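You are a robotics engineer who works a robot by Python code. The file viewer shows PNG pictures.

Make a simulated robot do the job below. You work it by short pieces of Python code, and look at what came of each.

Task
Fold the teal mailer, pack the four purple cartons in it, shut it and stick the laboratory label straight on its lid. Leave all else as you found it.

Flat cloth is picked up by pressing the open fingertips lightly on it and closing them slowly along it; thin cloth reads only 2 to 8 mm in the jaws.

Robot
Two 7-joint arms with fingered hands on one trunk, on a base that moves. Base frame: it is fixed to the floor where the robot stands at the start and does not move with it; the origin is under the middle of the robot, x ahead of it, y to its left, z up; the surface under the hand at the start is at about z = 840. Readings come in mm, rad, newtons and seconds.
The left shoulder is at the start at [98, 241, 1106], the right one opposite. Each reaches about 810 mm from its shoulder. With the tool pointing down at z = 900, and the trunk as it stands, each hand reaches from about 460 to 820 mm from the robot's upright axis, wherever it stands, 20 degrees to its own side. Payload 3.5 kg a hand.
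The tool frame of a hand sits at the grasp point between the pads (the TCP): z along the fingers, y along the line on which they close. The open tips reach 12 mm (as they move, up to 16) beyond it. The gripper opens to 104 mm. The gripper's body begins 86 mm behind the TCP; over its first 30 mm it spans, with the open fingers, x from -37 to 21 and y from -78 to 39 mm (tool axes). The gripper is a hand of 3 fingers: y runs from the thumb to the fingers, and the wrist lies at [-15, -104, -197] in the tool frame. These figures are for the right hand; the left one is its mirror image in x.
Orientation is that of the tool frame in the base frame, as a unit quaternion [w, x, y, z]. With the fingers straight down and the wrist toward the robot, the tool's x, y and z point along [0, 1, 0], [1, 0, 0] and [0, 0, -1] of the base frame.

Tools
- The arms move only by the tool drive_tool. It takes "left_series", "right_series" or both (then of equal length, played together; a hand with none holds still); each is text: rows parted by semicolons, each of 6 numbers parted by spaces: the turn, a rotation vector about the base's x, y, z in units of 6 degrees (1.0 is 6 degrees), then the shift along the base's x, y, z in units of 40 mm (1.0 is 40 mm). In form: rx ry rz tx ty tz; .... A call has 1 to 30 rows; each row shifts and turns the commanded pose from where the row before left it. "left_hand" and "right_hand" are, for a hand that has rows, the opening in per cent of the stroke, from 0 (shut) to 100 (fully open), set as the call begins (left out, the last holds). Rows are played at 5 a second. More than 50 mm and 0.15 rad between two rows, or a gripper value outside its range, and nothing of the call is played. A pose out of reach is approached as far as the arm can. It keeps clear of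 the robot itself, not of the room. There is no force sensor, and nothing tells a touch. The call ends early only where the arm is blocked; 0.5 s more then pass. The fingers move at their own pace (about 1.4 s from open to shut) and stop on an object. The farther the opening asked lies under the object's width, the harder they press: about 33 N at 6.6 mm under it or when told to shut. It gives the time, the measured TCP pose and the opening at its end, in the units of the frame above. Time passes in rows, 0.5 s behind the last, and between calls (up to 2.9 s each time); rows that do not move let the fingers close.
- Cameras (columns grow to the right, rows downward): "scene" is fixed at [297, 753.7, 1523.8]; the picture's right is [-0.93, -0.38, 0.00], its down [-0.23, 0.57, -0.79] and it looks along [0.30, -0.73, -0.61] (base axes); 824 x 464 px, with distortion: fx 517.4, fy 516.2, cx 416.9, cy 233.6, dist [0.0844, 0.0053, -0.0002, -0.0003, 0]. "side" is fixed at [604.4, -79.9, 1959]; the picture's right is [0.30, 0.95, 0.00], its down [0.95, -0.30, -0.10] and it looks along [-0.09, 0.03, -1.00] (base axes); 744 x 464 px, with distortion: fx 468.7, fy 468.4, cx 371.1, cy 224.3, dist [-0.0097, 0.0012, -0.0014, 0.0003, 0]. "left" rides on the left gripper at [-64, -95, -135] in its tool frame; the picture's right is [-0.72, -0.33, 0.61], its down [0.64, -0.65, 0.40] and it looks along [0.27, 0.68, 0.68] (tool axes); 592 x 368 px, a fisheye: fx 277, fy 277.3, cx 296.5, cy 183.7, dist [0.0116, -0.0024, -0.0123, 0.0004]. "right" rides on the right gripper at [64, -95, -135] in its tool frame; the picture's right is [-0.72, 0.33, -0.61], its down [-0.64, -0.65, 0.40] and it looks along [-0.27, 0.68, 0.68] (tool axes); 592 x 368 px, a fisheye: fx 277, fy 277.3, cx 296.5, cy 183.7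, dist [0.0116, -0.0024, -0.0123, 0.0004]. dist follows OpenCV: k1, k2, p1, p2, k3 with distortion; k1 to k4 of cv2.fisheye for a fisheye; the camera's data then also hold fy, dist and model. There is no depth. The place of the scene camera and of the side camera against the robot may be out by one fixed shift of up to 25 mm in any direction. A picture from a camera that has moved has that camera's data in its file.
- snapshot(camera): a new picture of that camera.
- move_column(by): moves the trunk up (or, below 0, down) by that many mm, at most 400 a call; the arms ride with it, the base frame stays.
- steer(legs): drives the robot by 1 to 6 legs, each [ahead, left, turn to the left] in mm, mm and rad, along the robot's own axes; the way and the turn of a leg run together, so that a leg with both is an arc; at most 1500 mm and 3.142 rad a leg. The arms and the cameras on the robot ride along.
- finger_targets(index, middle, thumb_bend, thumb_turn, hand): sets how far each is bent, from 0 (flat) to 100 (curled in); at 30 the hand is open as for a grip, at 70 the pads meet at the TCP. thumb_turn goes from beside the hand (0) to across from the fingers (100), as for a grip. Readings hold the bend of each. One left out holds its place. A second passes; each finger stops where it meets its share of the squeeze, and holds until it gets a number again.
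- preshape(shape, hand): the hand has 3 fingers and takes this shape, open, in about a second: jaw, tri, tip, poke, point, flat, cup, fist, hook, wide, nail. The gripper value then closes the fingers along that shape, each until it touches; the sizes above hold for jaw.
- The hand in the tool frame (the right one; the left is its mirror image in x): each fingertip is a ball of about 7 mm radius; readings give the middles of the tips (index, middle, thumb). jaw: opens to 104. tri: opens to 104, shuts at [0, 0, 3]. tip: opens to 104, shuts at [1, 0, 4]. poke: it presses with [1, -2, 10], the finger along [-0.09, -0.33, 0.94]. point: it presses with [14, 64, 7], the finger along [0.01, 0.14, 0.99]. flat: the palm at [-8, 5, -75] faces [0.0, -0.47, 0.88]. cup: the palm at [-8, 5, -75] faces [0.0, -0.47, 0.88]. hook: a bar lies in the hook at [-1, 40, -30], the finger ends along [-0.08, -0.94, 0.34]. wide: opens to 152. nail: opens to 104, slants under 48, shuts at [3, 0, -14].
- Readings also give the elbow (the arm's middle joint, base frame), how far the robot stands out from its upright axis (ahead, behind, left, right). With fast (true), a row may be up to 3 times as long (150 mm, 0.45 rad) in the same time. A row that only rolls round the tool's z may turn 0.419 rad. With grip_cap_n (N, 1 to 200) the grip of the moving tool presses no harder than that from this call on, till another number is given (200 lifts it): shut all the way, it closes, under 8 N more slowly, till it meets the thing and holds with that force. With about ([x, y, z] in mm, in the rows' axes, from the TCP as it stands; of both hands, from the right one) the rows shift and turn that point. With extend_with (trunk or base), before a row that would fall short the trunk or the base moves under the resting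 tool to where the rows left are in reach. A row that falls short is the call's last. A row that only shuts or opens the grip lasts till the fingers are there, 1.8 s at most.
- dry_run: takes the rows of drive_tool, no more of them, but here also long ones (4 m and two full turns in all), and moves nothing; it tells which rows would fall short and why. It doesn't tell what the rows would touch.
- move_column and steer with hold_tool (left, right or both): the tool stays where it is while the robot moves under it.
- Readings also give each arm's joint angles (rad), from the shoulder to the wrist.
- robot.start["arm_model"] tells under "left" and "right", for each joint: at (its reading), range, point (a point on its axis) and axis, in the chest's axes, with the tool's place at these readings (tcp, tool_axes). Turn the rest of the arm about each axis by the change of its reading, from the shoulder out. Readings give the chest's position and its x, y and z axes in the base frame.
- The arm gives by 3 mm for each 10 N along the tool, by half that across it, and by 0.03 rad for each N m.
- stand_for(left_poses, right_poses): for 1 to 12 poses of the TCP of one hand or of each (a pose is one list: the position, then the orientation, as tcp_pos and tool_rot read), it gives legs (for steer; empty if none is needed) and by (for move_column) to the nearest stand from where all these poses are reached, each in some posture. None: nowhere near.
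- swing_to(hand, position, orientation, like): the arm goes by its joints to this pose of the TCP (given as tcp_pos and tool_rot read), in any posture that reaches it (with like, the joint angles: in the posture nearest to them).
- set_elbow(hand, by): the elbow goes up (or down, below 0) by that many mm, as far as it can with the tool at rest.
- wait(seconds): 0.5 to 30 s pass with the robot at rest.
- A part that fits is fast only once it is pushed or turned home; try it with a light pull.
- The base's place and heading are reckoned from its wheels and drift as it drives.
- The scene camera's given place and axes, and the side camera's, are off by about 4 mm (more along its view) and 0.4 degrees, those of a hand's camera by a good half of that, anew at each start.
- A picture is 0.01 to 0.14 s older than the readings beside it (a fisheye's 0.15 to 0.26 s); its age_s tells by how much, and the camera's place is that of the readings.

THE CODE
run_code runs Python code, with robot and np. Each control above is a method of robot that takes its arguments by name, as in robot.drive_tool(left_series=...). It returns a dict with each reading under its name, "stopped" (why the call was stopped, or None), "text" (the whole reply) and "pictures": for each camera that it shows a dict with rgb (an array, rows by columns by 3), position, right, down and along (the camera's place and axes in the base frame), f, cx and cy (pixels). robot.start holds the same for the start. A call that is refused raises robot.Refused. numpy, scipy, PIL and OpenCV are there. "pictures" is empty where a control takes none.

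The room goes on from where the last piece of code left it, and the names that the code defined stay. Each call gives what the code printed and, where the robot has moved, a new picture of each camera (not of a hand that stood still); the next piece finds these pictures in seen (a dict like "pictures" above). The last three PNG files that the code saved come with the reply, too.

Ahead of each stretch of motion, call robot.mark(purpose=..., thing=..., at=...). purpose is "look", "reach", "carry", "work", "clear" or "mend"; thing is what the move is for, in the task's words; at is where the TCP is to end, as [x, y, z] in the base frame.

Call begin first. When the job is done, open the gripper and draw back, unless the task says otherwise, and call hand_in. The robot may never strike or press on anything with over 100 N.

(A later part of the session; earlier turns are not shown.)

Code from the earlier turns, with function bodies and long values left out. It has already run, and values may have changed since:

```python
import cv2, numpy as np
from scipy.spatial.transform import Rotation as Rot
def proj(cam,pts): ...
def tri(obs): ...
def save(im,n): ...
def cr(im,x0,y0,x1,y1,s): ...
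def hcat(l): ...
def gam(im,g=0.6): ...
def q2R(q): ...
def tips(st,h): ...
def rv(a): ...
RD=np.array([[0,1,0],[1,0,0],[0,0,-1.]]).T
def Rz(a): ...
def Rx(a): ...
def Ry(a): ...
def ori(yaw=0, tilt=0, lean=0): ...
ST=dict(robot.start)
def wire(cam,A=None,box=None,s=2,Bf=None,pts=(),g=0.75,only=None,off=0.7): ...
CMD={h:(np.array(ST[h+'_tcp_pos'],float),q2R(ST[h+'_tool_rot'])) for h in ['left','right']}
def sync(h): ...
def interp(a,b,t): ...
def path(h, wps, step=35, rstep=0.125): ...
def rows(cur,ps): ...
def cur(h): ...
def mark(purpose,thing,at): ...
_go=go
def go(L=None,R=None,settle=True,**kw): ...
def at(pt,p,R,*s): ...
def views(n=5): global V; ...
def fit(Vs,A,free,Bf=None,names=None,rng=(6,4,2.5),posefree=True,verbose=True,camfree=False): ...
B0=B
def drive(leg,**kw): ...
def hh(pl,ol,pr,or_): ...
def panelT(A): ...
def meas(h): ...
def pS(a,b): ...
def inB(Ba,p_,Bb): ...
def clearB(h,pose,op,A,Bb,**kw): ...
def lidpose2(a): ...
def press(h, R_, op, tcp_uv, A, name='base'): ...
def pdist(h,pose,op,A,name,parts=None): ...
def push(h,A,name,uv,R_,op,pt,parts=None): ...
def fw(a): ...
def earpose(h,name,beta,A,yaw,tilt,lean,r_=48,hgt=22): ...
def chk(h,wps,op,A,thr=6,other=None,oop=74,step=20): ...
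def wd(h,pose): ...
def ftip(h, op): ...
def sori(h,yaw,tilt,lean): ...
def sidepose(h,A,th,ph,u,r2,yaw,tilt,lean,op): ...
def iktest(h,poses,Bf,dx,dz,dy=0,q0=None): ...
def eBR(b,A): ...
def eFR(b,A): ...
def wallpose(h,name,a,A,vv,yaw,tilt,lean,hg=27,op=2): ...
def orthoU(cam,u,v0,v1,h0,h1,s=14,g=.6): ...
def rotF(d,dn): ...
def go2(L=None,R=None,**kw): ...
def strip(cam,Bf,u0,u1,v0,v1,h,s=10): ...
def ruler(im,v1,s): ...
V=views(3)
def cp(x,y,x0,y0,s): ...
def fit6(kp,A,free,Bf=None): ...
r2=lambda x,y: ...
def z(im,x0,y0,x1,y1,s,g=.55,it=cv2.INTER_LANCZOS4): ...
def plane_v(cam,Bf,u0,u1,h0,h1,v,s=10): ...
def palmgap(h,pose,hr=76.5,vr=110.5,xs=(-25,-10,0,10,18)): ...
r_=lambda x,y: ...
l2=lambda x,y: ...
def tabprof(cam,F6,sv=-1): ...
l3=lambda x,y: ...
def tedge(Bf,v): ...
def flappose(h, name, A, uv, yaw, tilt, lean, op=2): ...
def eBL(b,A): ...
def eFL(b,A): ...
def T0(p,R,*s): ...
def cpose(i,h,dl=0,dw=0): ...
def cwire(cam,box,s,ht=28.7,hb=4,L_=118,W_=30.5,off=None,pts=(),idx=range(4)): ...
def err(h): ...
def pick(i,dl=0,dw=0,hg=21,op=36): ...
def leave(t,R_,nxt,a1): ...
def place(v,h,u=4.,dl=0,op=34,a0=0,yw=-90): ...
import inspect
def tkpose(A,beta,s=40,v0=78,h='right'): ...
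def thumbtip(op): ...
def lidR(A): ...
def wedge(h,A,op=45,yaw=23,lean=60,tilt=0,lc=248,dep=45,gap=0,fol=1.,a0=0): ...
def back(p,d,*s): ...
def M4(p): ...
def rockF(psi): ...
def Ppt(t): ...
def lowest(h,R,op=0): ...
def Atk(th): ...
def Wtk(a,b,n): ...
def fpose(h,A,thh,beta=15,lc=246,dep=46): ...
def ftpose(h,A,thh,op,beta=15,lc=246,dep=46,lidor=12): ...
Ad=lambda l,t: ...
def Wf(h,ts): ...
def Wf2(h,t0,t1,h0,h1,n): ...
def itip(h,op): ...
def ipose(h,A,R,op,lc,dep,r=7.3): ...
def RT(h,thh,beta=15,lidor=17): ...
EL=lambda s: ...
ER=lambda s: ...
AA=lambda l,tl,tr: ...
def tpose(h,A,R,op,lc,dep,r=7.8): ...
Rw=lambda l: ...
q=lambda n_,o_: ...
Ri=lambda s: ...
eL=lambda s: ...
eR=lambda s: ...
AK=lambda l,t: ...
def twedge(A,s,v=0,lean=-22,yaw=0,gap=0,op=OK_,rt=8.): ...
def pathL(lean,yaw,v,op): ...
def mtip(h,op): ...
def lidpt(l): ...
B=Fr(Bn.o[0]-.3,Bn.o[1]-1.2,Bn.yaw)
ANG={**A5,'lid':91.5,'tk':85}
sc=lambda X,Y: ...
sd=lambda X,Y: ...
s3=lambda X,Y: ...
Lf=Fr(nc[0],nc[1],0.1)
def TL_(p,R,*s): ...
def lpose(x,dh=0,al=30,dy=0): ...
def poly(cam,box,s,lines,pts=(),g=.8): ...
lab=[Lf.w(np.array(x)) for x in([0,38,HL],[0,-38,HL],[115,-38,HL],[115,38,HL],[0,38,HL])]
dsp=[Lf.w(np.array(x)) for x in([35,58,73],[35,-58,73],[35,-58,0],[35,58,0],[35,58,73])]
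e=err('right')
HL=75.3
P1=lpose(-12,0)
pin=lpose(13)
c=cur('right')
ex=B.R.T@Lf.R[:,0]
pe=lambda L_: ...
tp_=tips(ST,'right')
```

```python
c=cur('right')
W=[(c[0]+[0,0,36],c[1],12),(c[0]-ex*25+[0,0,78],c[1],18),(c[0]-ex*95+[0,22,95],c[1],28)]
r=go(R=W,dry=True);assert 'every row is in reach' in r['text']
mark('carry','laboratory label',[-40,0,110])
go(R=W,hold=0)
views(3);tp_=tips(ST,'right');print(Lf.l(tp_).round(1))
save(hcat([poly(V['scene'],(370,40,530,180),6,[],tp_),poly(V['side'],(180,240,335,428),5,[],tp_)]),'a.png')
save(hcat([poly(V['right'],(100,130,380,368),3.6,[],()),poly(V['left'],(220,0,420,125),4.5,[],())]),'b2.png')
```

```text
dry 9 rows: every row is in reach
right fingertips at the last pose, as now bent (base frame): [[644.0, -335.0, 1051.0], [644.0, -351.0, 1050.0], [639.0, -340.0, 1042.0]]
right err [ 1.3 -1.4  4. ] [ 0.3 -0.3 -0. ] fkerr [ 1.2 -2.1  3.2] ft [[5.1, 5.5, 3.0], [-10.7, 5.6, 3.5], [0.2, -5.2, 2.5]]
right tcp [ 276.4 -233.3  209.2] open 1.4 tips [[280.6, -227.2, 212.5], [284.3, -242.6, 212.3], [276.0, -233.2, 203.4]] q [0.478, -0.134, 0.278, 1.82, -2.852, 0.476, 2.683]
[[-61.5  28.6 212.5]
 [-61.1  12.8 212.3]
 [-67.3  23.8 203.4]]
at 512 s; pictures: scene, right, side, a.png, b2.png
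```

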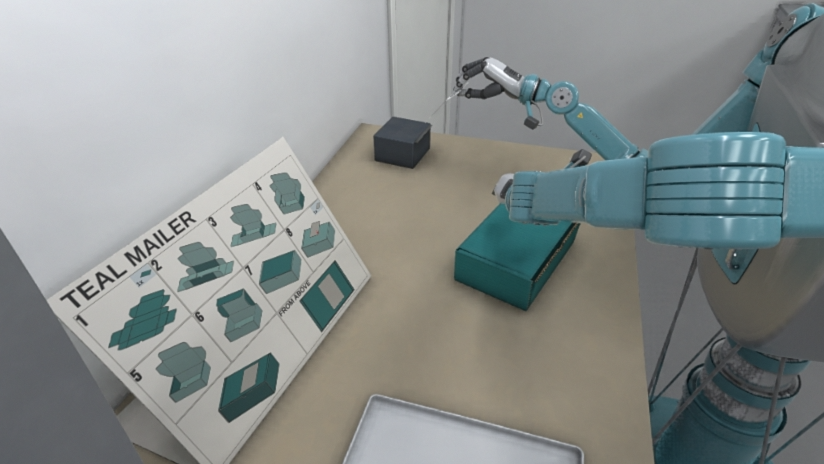

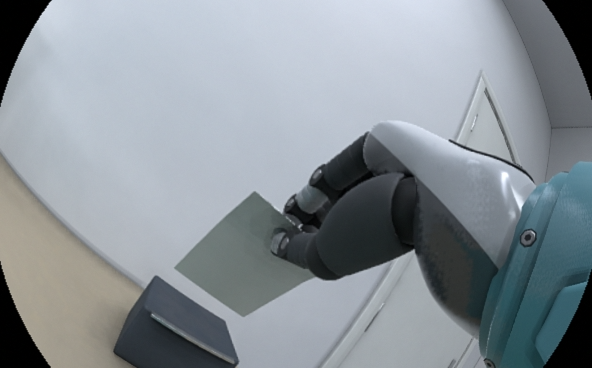

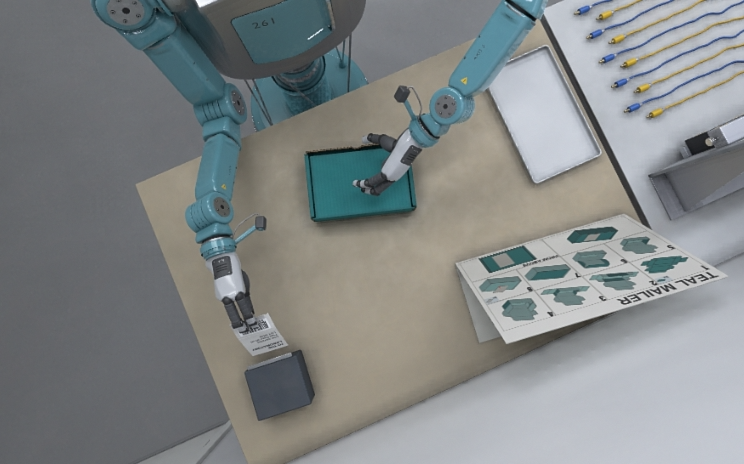

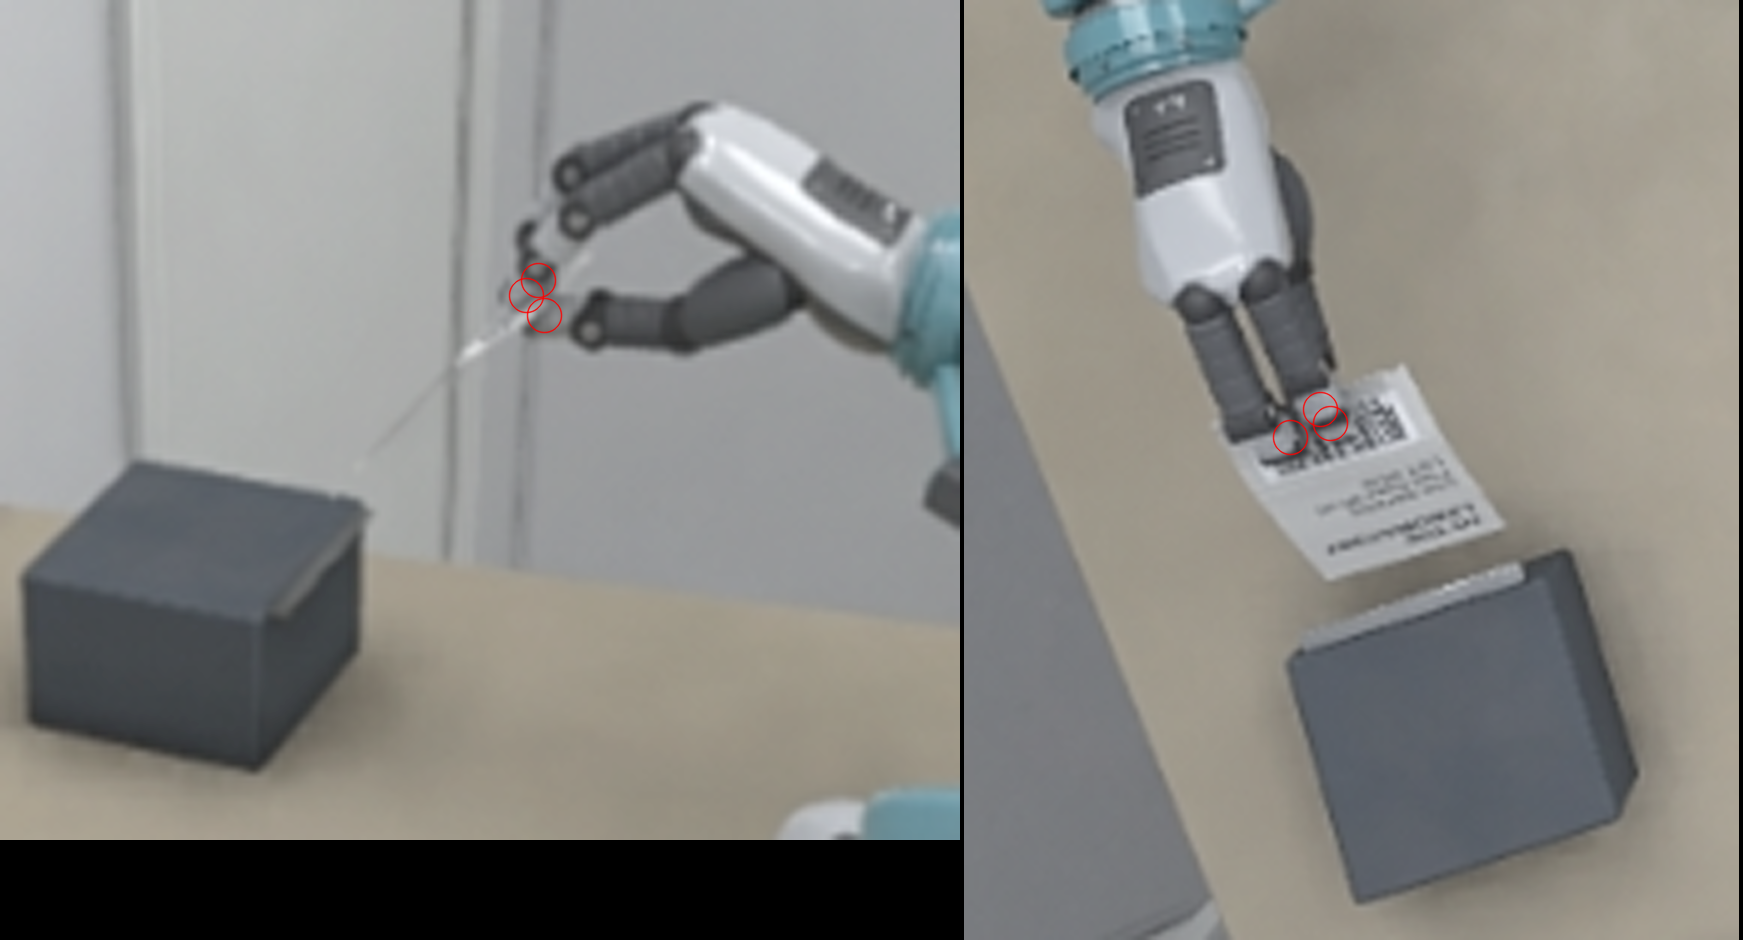

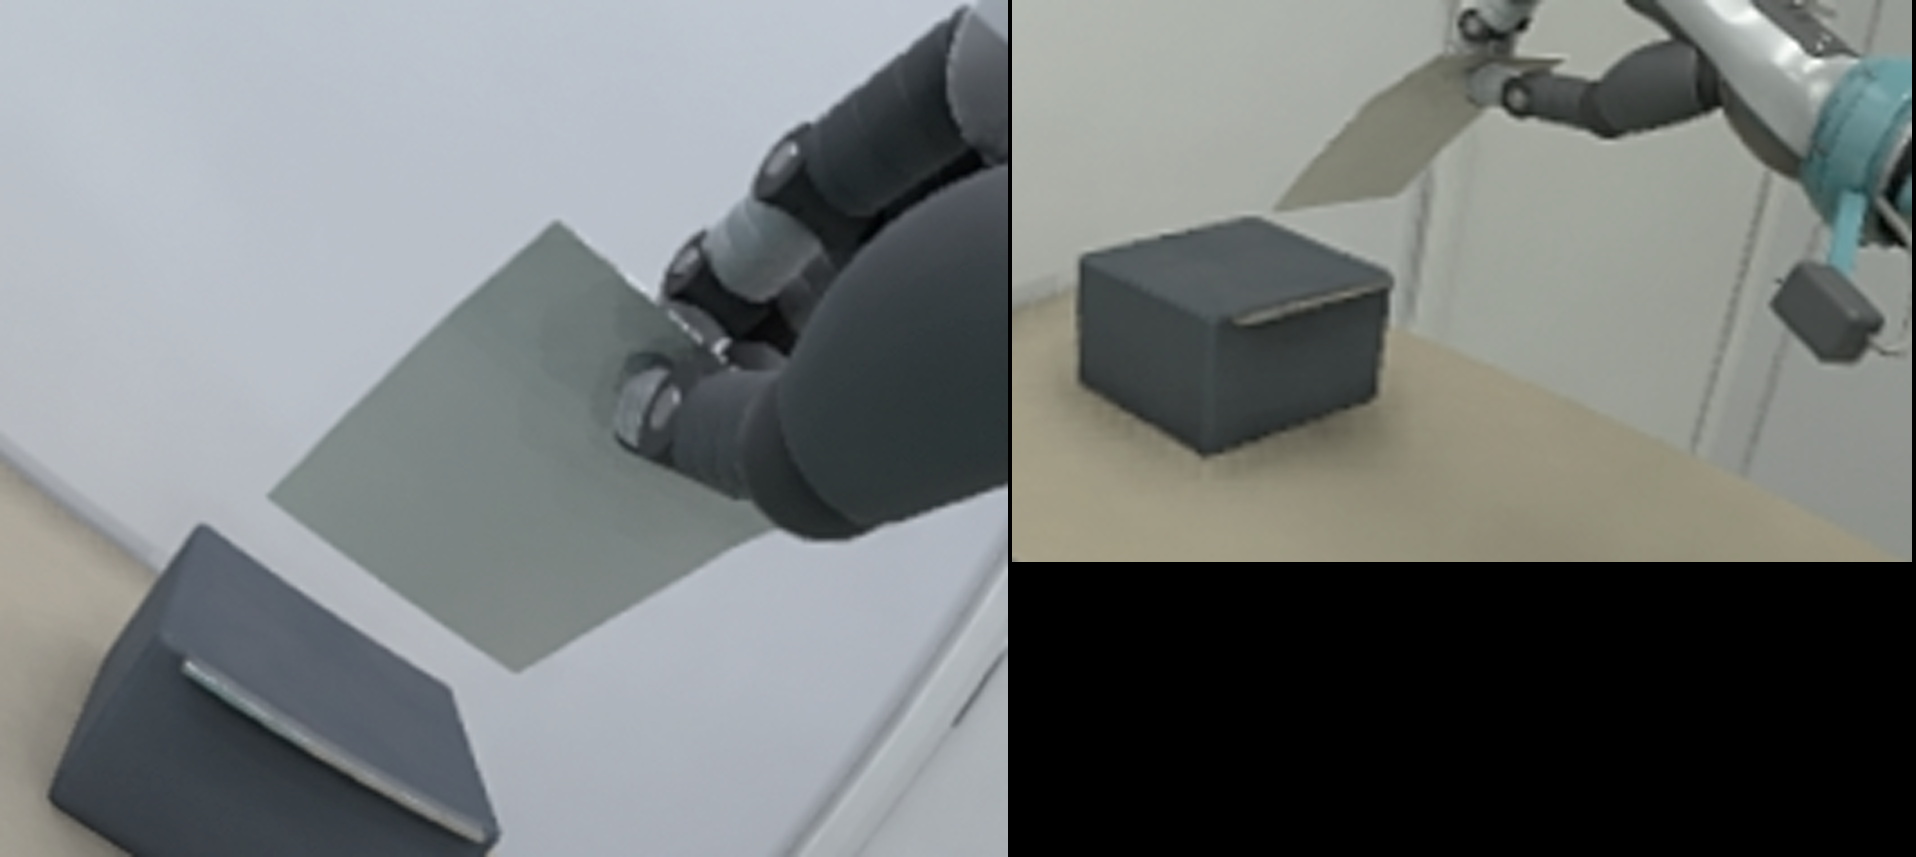

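```python
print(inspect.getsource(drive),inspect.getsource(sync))
def tl(p,h='right'): return q2R(ST[h+'_tool_rot']).T@(p-np.array(ST[h+'_tcp_pos']))
for n,o in(('FL',[('right',(174.1,267.4)),('side',(287.8,344.8)),('left',(278.1,46.3))]),('FR',[('right',(243.2,316.3)),('side',(252.4,355.8)),('left',(305.2,42.7))]),('NL',[('right',(254.6,191.)),('side',(267.8,312.8))])):
    p,r=tri([(V[c],uv) for c,uv in o]);print(n,Lf.l(p).round(1),tl(p).round(1),r)
def emu(a,l,t):
    x,y,hd=ST['robot x, y, heading'];b=np.array([x,y,0.]);Rb=Rz(np.degrees(hd));nb=b+Rb@[a,l,0];Rn=Rz(np.degrees(hd+t))
    def f(p,R,*s): return (B.l(b+Rb@Rn.T@(B.w(p)-nb)),B.R.T@Rb@Rn.T@B.R@R)+s
    return f
def rpose(u,h,al=33,v=0,yaw=0): return at(np.array([-2.,0,3.]),np.array([u,v,h]),ori(yaw,90-al,0))
for a,l,t in((-70,215,-.175),(-90,180,-.15),(-60,260,-.25),(-110,150,-.1)):
    f=emu(a,l,t);print(a,l,t)
    W=[f(*rpose(-5,185,30),44),f(*rpose(-8,152,30),15),f(*rpose(-38,91,33),15),f(*rpose(-75,95,33),15)]
    print([wd('right',w) for w in W]);r=_go(R=W,dry=True)
    Rl=ori(-90,12,0);WL=[f(np.array([45,0,120.]),Rl,44),f(np.array([45,0,84.]),Rl,20),f(np.array([-45,0,84.]),Rl,20)]
    print([wd('left',w) for w in WL]);r=_go(L=WL,dry=True)
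```

```text
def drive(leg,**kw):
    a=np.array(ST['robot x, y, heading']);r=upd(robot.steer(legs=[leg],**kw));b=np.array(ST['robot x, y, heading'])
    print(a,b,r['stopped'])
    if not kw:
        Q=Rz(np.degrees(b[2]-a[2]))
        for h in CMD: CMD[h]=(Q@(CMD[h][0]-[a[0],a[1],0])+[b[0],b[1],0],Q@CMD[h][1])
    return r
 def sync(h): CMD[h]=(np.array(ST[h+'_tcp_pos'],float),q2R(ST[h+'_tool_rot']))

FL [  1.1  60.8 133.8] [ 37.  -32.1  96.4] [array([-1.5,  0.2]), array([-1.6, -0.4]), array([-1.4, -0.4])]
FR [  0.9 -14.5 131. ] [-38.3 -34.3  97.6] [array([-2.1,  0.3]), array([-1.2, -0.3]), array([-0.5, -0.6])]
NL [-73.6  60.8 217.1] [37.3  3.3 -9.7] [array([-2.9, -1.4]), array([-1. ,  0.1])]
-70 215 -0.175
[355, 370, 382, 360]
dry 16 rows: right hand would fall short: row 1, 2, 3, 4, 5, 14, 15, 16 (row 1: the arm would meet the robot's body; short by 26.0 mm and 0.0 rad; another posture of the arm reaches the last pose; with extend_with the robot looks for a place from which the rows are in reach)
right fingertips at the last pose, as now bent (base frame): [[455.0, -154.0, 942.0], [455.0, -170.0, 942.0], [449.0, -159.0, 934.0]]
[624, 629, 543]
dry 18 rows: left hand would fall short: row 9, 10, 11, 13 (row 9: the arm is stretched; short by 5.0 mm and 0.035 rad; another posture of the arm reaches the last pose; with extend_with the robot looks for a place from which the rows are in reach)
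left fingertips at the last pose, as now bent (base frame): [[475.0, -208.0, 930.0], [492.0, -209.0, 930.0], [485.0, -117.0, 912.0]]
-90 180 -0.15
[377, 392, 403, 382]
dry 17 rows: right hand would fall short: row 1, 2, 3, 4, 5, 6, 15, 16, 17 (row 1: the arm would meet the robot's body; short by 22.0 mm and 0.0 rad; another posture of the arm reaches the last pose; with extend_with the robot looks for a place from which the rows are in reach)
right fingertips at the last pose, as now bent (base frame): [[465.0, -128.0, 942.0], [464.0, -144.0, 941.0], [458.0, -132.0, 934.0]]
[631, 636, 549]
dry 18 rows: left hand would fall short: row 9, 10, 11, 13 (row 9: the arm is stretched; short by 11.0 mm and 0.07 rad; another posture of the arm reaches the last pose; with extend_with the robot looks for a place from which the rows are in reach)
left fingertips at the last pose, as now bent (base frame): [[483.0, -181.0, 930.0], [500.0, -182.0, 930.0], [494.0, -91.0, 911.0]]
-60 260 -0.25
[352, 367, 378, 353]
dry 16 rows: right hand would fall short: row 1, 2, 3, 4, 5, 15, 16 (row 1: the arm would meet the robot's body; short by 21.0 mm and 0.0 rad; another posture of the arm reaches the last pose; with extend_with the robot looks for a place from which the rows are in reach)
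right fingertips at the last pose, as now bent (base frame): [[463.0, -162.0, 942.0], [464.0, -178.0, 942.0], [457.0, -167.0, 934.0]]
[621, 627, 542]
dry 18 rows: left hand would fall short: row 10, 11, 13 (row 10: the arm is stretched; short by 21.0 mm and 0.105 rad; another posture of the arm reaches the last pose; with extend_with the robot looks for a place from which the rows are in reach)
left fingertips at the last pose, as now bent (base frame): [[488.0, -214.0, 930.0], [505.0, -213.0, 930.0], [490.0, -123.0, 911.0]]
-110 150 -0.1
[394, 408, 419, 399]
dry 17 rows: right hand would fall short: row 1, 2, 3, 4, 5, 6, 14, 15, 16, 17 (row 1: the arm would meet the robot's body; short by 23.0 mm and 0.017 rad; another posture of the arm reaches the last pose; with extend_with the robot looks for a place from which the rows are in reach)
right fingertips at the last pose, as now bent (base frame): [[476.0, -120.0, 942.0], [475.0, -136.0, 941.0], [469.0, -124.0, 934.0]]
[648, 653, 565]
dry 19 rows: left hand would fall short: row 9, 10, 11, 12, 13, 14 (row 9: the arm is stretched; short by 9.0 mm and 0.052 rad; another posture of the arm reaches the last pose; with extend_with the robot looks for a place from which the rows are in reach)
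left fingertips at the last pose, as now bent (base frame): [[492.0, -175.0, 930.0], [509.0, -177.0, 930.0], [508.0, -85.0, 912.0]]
at 512 s; pictures: scene, side
```

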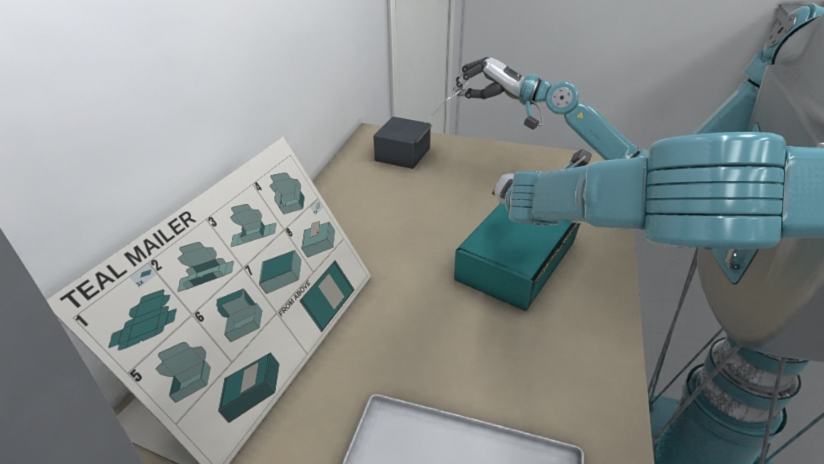

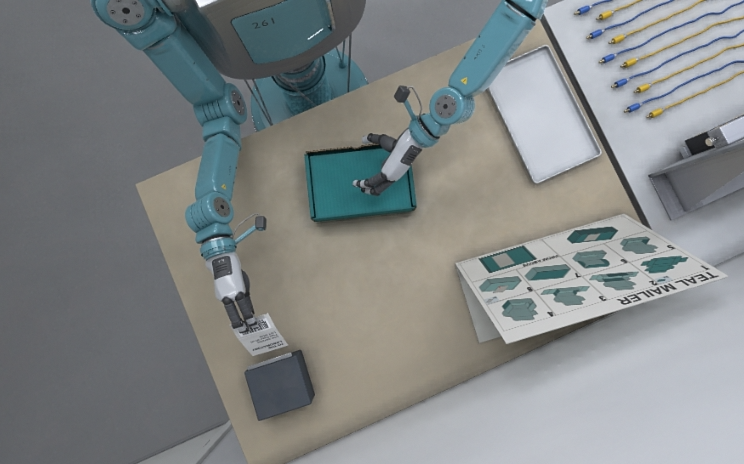

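```python
import re
def dshort(h,W):
    ps=path(h,W);idx=list(range(len(ps))) if len(ps)<=30 else sorted(set(np.linspace(0,len(ps)-1,30).round().astype(int)))
    t=robot.dry_run(**{h+'_series':rows(CMD[h],[ps[i] for i in idx])})['text'].split('\n')[0];return '%d: %s'%(len(ps),t[:190])
c=cur('right');print(B.l(ST['right_elbow']).round())
for a,l,t in((-70,215,-.175),(-120,215,-.175),(-120,280,-.25),(-160,200,-.2),(-100,320,-.3)):
    f=emu(a,l,t);print(a,l,t,f(*rpose(-5,185,30))[0].round())
    tail=[f(*rpose(-8,152,30),15),f(*rpose(-38,91,33),15),f(*rpose(-70,95,33),15)]
    hv=f(*rpose(-5,185,30))
    print('   A',dshort('right',[(*hv,25)]+tail))
    via=(c[0]+B.R.T@B0.R@[-10,130,-15],c[1],30)
    print('   B',dshort('right',[via,(*hv,25)]+tail))
    via=(c[0]+B.R.T@B0.R@[-10,130,-15],interp(c,hv,-2.5)[1],30)
    print('   C',dshort('right',[via,(*hv,25)]+tail))
q=lambda R:list(np.roll(Rot.from_matrix(B.R@R).as_quat(),1))
ps_=[rpose(-5,185,30),rpose(-38,91,33),rpose(-70,95,33)]
print(robot.stand_for(right_poses=[[*map(float,B.w(p[0])),*map(float,q(p[1]))] for p in ps_])['text'])
```

```text
[-190. -291.   96.]
-70 215 -0.175 [122. -81. 186.]
   A 20: right hand would fall short: row 1, 2, 3, 4, 5, 6, 7, 8, 9, 19, 20 (row 1: the arm would meet the robot's body; short by 6.0 mm and 0.0 rad; another posture of the arm reaches the last pose;
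   B 21: right hand would fall short: row 1, 2, 3, 4, 5, 6, 7, 8, 9, 10, 20, 21 (row 1: the arm would meet the robot's body; short by 6.0 mm and 0.0 rad; another posture of the arm reaches the last p
   C 21: right hand would fall short: row 2, 3, 4, 5, 6, 7, 8, 9, 10, 19, 20, 21 (row 2: the arm would meet the robot's body; short by 24.0 mm and 0.017 rad; another posture of the arm reaches the la
-120 215 -0.175 [166. -58. 186.]
   A 20: right hand would fall short: row 1, 2, 3, 4, 5, 6, 7, 8, 9, 19, 20 (row 1: the arm would meet the robot's body; short by 6.0 mm and 0.0 rad; another posture of the arm reaches the last pose;
   B 20: right hand would fall short: row 1, 2, 3, 4, 5, 6, 7, 8, 9, 18, 19, 20 (row 1: the arm would meet the robot's body; short by 6.0 mm and 0.0 rad; another posture of the arm reaches the last p
   C 20: right hand would fall short: row 2, 3, 4, 5, 6, 7, 8, 9, 18, 19, 20 (row 2: the arm would meet the robot's body; short by 24.0 mm and 0.017 rad; another posture of the arm reaches the last p
-120 280 -0.25 [192. -67. 186.]
   A 19: right hand would fall short: row 2, 3, 4, 5, 6, 7, 8, 18, 19 (row 2: the arm would meet the robot's body; short by 23.0 mm and 0.0 rad; another posture of the arm reaches the last pose; with
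   B 19: right hand would fall short: row 1, 2, 3, 4, 5, 6, 7, 8, 18, 19 (row 1: the arm would meet the robot's body; short by 6.0 mm and 0.0 rad; another posture of the arm reaches the last pose; wi
   C 19: right hand would fall short: row 1, 2, 3, 4, 5 (row 1: the arm would meet the robot's body; short by 12.0 mm and 0.017 rad; another posture of the arm reaches the last pose; with extend_with
-160 200 -0.2 [191. -10. 186.]
   A 21: right hand would fall short: row 1, 2, 3, 4, 5, 6, 7, 8, 9, 10, 20, 21 (row 1: the arm would meet the robot's body; short by 4.0 mm and 0.0 rad; another posture of the arm reaches the last p
   B 21: right hand would fall short: row 1, 2, 3, 4, 5, 6, 7, 8, 9, 10, 20, 21 (row 1: the arm would meet the robot's body; short by 6.0 mm and 0.0 rad; another posture of the arm reaches the last p
   C 21: right hand would fall short: row 1, 2, 3, 4, 5, 6, 7, 8, 9, 10, 20, 21 (row 1: the arm would meet the robot's body; short by 5.0 mm and 0.0 rad; another posture of the arm reaches the last p
-100 320 -0.3 [194. -80. 186.]
   A 18: right hand would fall short: row 2, 3, 4, 5, 6, 7, 17, 18 (row 2: the arm would meet the robot's body; short by 23.0 mm and 0.017 rad; another posture of the arm reaches the last pose; with 
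   B 18: right hand would fall short: row 1, 2, 3, 4, 5 (row 1: the arm would meet the robot's body; short by 6.0 mm and 0.0 rad; another posture of the arm reaches the last pose; with extend_with th
   C 19: right hand would fall short: row 1, 2, 3, 4, 5 (row 1: the arm would meet the robot's body; short by 16.0 mm and 0.035 rad; another posture of the arm reaches the last pose; with extend_with
legs: [[-75.0, 75.0, 0.0]]
by: 0.0
at 512 s; pictures: scene, side
```

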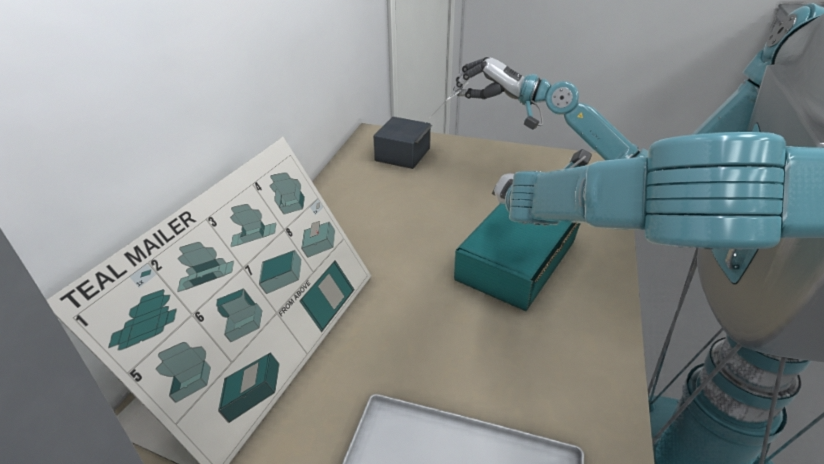

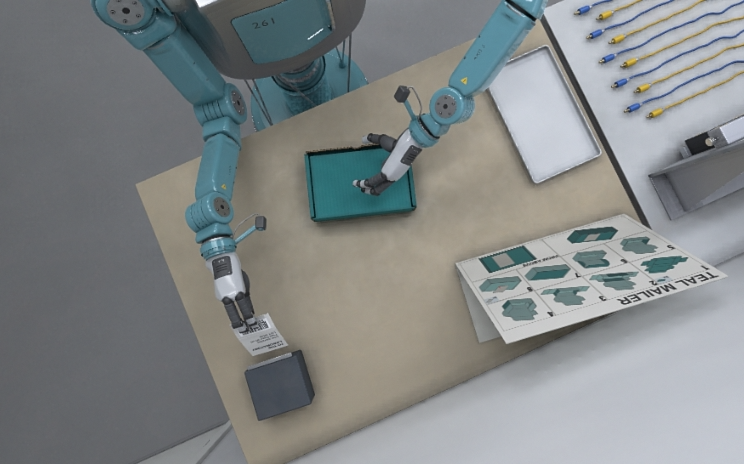

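```python
def pit(R,d):
    return rv(R[:,0]*np.radians(d))@R
print(pit(c[1],20)[:,2].round(2),c[1][:,2].round(2))
def Lp(u,h,v=0,yaw=-35,lean=-40,pt=5): 
    R=Ry(-pt)@Rz(yaw)@Rx(lean)@RD;return (np.array([u,v,h]),R)
for a,l,t in((-90,150,-.1),(-110,200,-.175),(-110,250,-.25),(-140,180,-.2)):
    f=emu(a,l,t);print(a,l,t)
    tail=[f(*rpose(-8,152,30),15),f(*rpose(-38,91,33),15),f(*rpose(-62,95,33),15)]
    for d in(-24,):
        v1=(c[0]+[0,0,-22],pit(c[1],d),30);hv=f(*rpose(-5,180,24))
        v2=((v1[0]+hv[0])/2,interp(v1,f(*rpose(-5,180,8)),.5)[1],35)
        print('   R',dshort('right',[v1,v2,(*hv,35)]+tail))
    for yaw,lean in((-35,-40),(-20,-45),(-50,-30)):
        W=[f(*Lp(45,120,0,yaw,lean),40),f(*Lp(50,84,0,yaw,lean),20),f(*Lp(-45,84,0,yaw,lean),20)]
        print('   L',yaw,lean,[wd('left',w) for w in W],dshort('left',W))
```

```text
[ 0.63  0.13 -0.77] [ 0.85  0.18 -0.5 ]
-90 150 -0.1
   R 21: every row is in reach
   L -35 -40 [599, 612, 520] 13: left hand would fall short: row 6, 7, 8 (row 6: the arm is stretched; short by 20.0 mm and 0.035 rad; another posture of the arm reaches the last pose; with extend_with the robot looks for a
   L -20 -45 [564, 578, 487] 13: every row is in reach
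   L -50 -30 [619, 630, 538] 13: left hand would fall short: row 5, 6, 7, 8 (row 5: the arm is stretched; short by 3.0 mm and 0.017 rad; another posture of the arm reaches the last pose; with extend_with the robot looks for
-110 200 -0.175
   R 21: every row is in reach
   L -35 -40 [619, 631, 540] 13: left hand would fall short: row 6, 7, 8 (row 6: the arm is stretched; short by 41.0 mm and 0.052 rad; another posture of the arm reaches the last pose; with extend_with the robot looks for a
   L -20 -45 [583, 597, 507] 13: left hand would fall short: row 6, 7, 8 (row 6: the arm is stretched; short by 5.0 mm and 0.0 rad; another posture of the arm reaches the last pose; with extend_with the robot looks for a pl
   L -50 -30 [640, 651, 559] 13: left hand would fall short: row 5, 6, 7, 8 (row 5: the arm is stretched; short by 20.0 mm and 0.052 rad; another posture of the arm reaches the last pose; with extend_with the robot looks fo
-110 250 -0.25
   R 21: every row is in reach
   L -35 -40 [623, 635, 545] 14: left hand would fall short: row 6, 7, 8, 9 (row 6: the arm is stretched; short by 12.0 mm and 0.017 rad; another posture of the arm reaches the last pose; with extend_with the robot looks fo
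   L -20 -45 [588, 601, 512] 14: left hand would fall short: row 7, 8, 9 (row 7: the arm is stretched; short by 9.0 mm and 0.0 rad; another posture of the arm reaches the last pose; with extend_with the robot looks for a pl
   L -50 -30 [646, 656, 566] 14: left hand would fall short: row 6, 7, 8, 9 (row 6: the arm is stretched; short by 31.0 mm and 0.07 rad; another posture of the arm reaches the last pose; with extend_with the robot looks for
-140 180 -0.2
   R 21: every row is in reach
   L -35 -40 [632, 644, 552] 14: left hand would fall short: row 6, 7, 8, 9 (row 6: the arm is stretched; short by 19.0 mm and 0.017 rad; another posture of the arm reaches the last pose; with extend_with the robot looks fo
   L -20 -45 [596, 609, 518] 14: left hand would fall short: row 7, 8, 9 (row 7: the arm is stretched; short by 18.0 mm and 0.017 rad; another posture of the arm reaches the last pose; with extend_with the robot looks for a
   L -50 -30 [652, 663, 570] 14: left hand would fall short: row 6, 7, 8, 9 (row 6: the arm is stretched; short by 35.0 mm and 0.087 rad; another posture of the arm reaches the last pose; with extend_with the robot looks fo
at 512 s; pictures: scene, side
```

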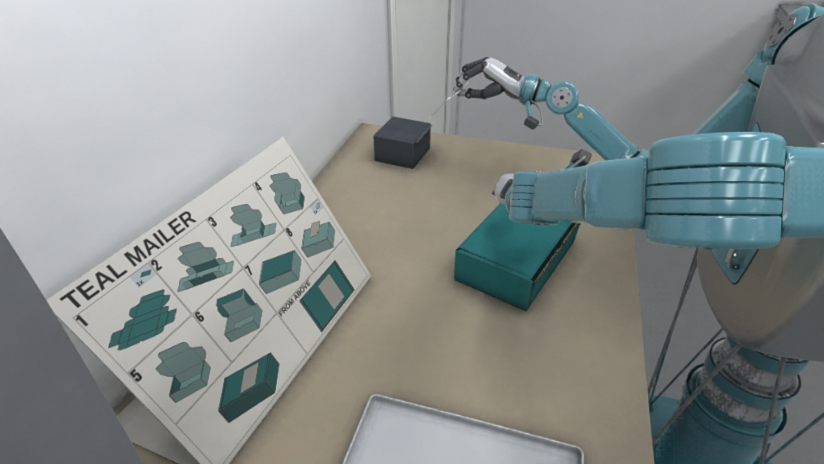

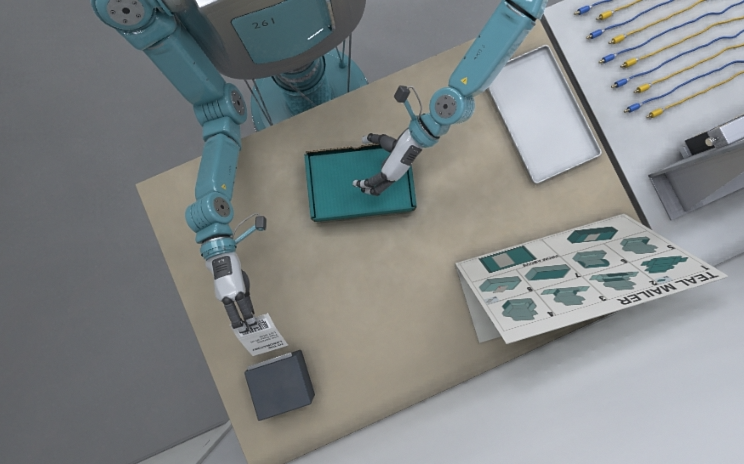

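```python
for a,l,t in((-80,100,-.06),(-90,120,-.1),(-80,150,-.12)):
    f=emu(a,l,t);print(a,l,t)
    tail=[f(*rpose(-8,152,30),15),f(*rpose(-38,91,33),15),f(*rpose(-70,95,33),15),f(*rpose(-60,130,33,v=-60),25)]
    v1=(c[0]+[0,0,-22],pit(c[1],-24),30);hv=f(*rpose(-5,180,24))
    v2=((v1[0]+hv[0])/2,interp(v1,f(*rpose(-5,180,8)),.5)[1],35)
    print('   R',dshort('right',[v1,v2,(*hv,35)]+tail))
    for yaw,lean,pt in((-10,-45,8),(-15,-40,15)):
        W=[f(*Lp(45,120,0,yaw,lean,pt),40),f(*Lp(50,88,0,yaw,lean,pt),20),f(*Lp(-45,88,0,yaw,lean,pt),20)]
        print('   L',yaw,lean,[wd('left',w) for w in W],dshort('left',W),hh(Lp(30,88,0,yaw,lean,pt),0,rpose(-38,91,33),0),lowest('left',W[0][1]))
```

```text
-80 100 -0.06
   R 25: right hand would fall short: row 12 (row 12: the arm would meet the robot's body; short by 20.0 mm and 0.052 rad; another posture of the arm reaches the last pose; with extend_with the robot
   L -10 -45 [515, 529, 439] 12: every row is in reach ('t', 'i', 23.9) (array([  9.20942943,   4.30617391, -16.23976601]), 'm')
   L -15 -40 [509, 523, 433] 12: every row is in reach ('t', 'i', 22.6) (array([ 10.63750928,   4.53665182, -14.41567169]), 'm')
-90 120 -0.1
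   R 25: every row is in reach
   L -10 -45 [521, 534, 445] 12: every row is in reach ('t', 'i', 23.9) (array([  9.02986184,   4.67100838, -16.23976601]), 'm')
   L -15 -40 [515, 528, 439] 12: every row is in reach ('t', 'i', 22.6) (array([ 10.44758272,   4.95840989, -14.41567169]), 'm')
-80 150 -0.12
   R 25: every row is in reach
   L -10 -45 [518, 531, 442] 12: every row is in reach ('t', 'i', 23.9) (array([  8.93464198,   4.8506594 , -16.23976601]), 'm')
   L -15 -40 [512, 526, 437] 12: every row is in reach ('t', 'i', 22.6) (array([ 10.34633169,   5.16635597, -14.41567169]), 'm')
at 512 s; pictures: scene, side
```

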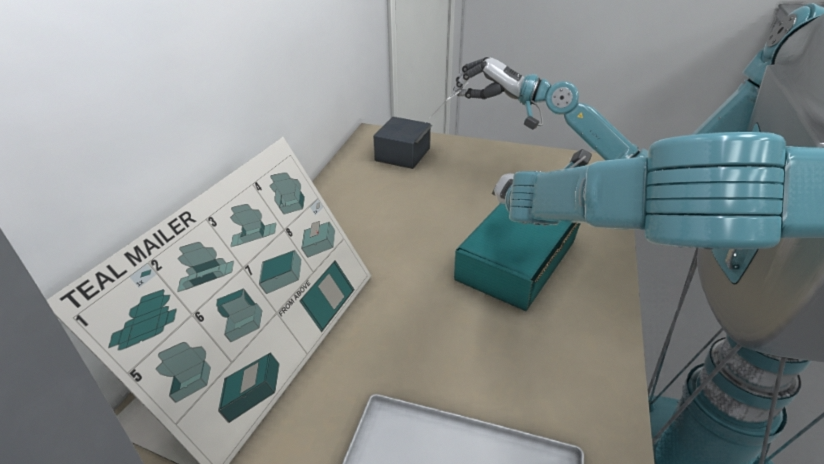

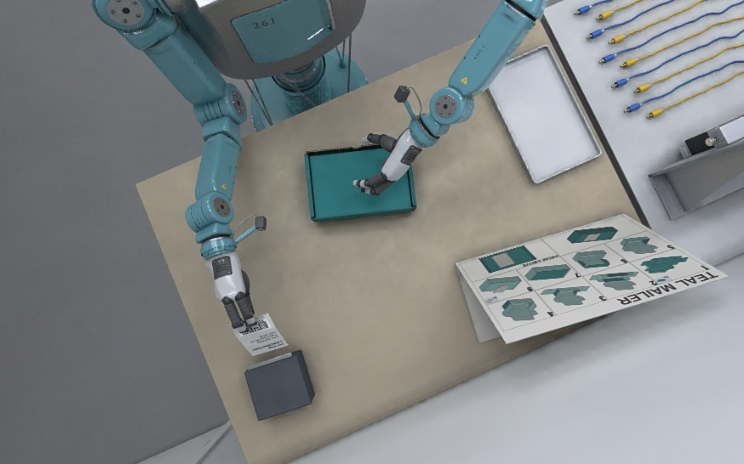

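```python
mark('carry','laboratory label',rpose(-8,152,30)[0])
drive([-92,146,-.12])
print(cur('left')[0].round(),meas('left')[0].round(),cur('right')[0].round(),meas('right')[0].round())
views(4)
Bn,A5=fit({c:V[c] for c in('scene','side')},ANG,['lid','Bk','F'],rng=(3,2),names=['base','F','Bk','L','R','L1','R1'])
save(hcat([wire(V['left'],s=1.6,only=['base','F','Bk','L','R','L1','R1','lid']),wire(V['right'],s=1.6,only=['base','F','Bk','L','R','L1','R1','lid'])]),'b2.png')
```

```text
[-4.620e+01 -1.137e+02  1.130e-01] [-1.443e+02  2.420e+01 -1.000e-03] None
[-133.   82.  146.] [-134.   77.  147.] [ 137. -198.  205.] [ 136. -199.  209.]
shift [0.5 0.8] dyaw 0.39 {'lid': 91.5, 'Bk': 88.1, 'F': 88.4} {'scene': (167, [-0.1, -0.0, 0.0]), 'side': (166, [0.1, 0.0, 0.0])} rms 0.42
at 514 s; pictures: scene, right, left, side, b2.png
```

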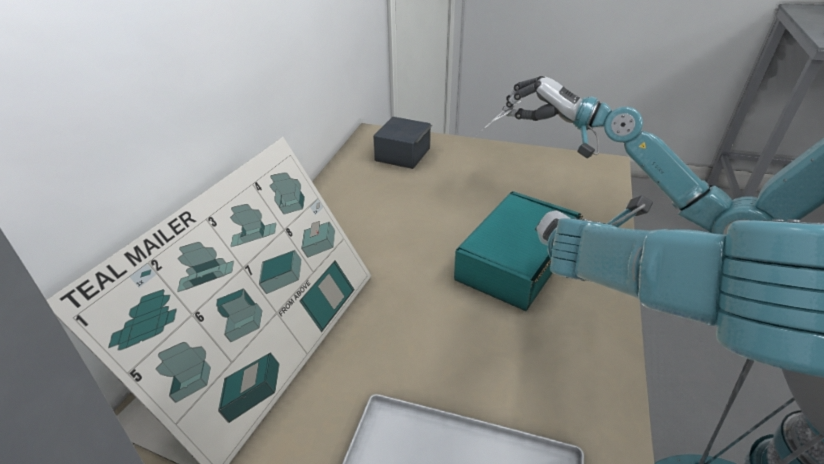

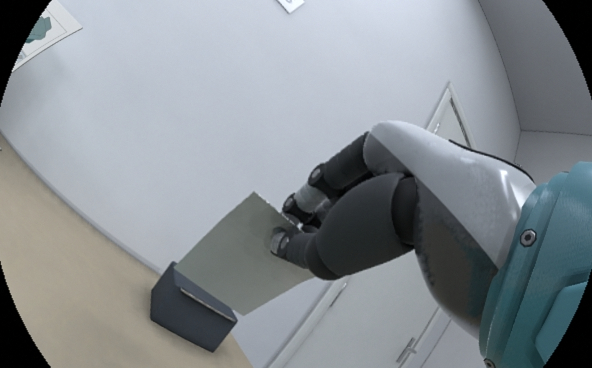

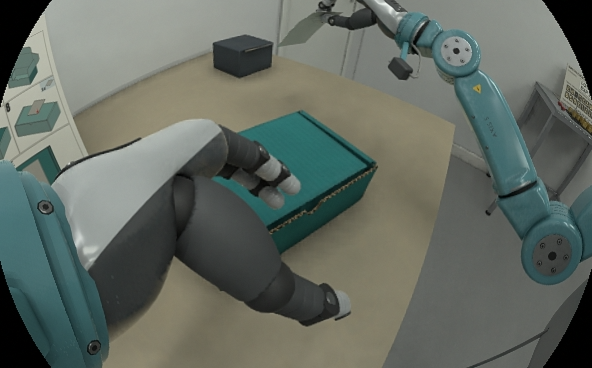

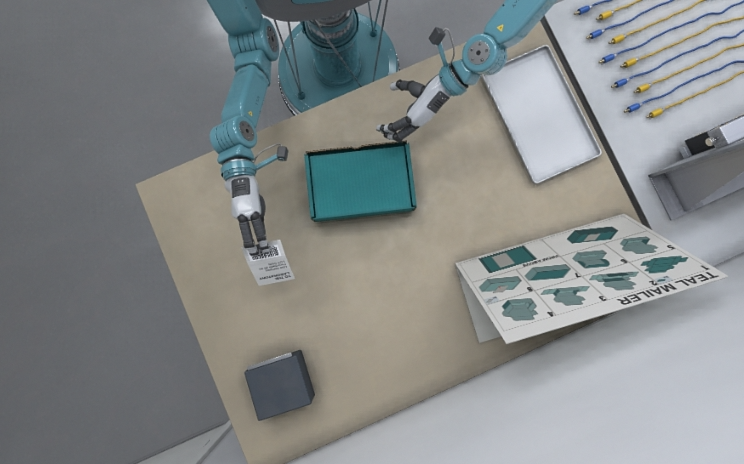

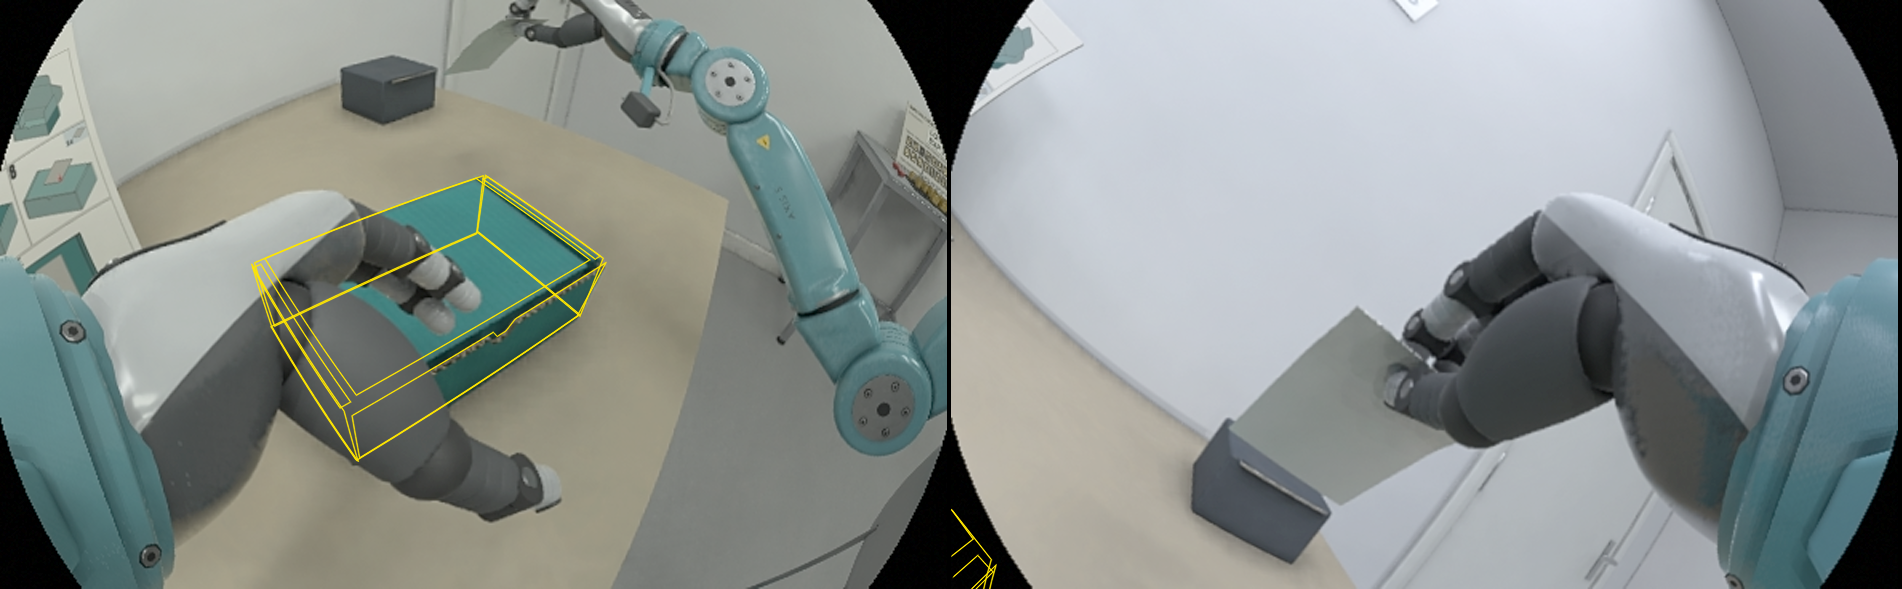

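```python
import inspect
V=views()
print(V.keys())
```

```text
dict_keys(['left', 'right', 'side', 'scene'])
at 514 s; pictures: none, as the robot has not moved
```

```python
save(hcat([wire(V['side'],box=(200,20,744,464),s=2)]),'a.png') if False else None
print(cur('left')[0],cur('right')[0],ANG)
```

```text
[-132.51119703   81.52722047  146.44448928] [ 137.42148252 -197.69328154  205.24      ] {'F': np.float64(84.78144988576058), 'Bk': np.float64(88.42958777891516), 'eFL': 90, 'eFR': 90, 'eBL': 90, 'eBR': 90, 'L': 90, 'R': 90, 'L1': 90, 'R1': 90, 'L2': 90, 'R2': 90, 'lid': 91.5, 'dL': 88, 'dR': 88, 'tk': 85, 'P': 0}
at 514 s; pictures: none, as the robot has not moved
```

```python
save(z(V['side']['rgb'],150,60,650,464,2.5,.8),'a.png')
save(z(V['scene']['rgb'],150,60,700,420,2.5,.8),'b.png')
save(hcat([z(V['left']['rgb'],0,0,592,368,1.6,.8),z(V['right']['rgb'],0,0,592,368,1.6,.8)]),'c.png')
```

```text
at 514 s; pictures: a.png, b.png, c.png
```

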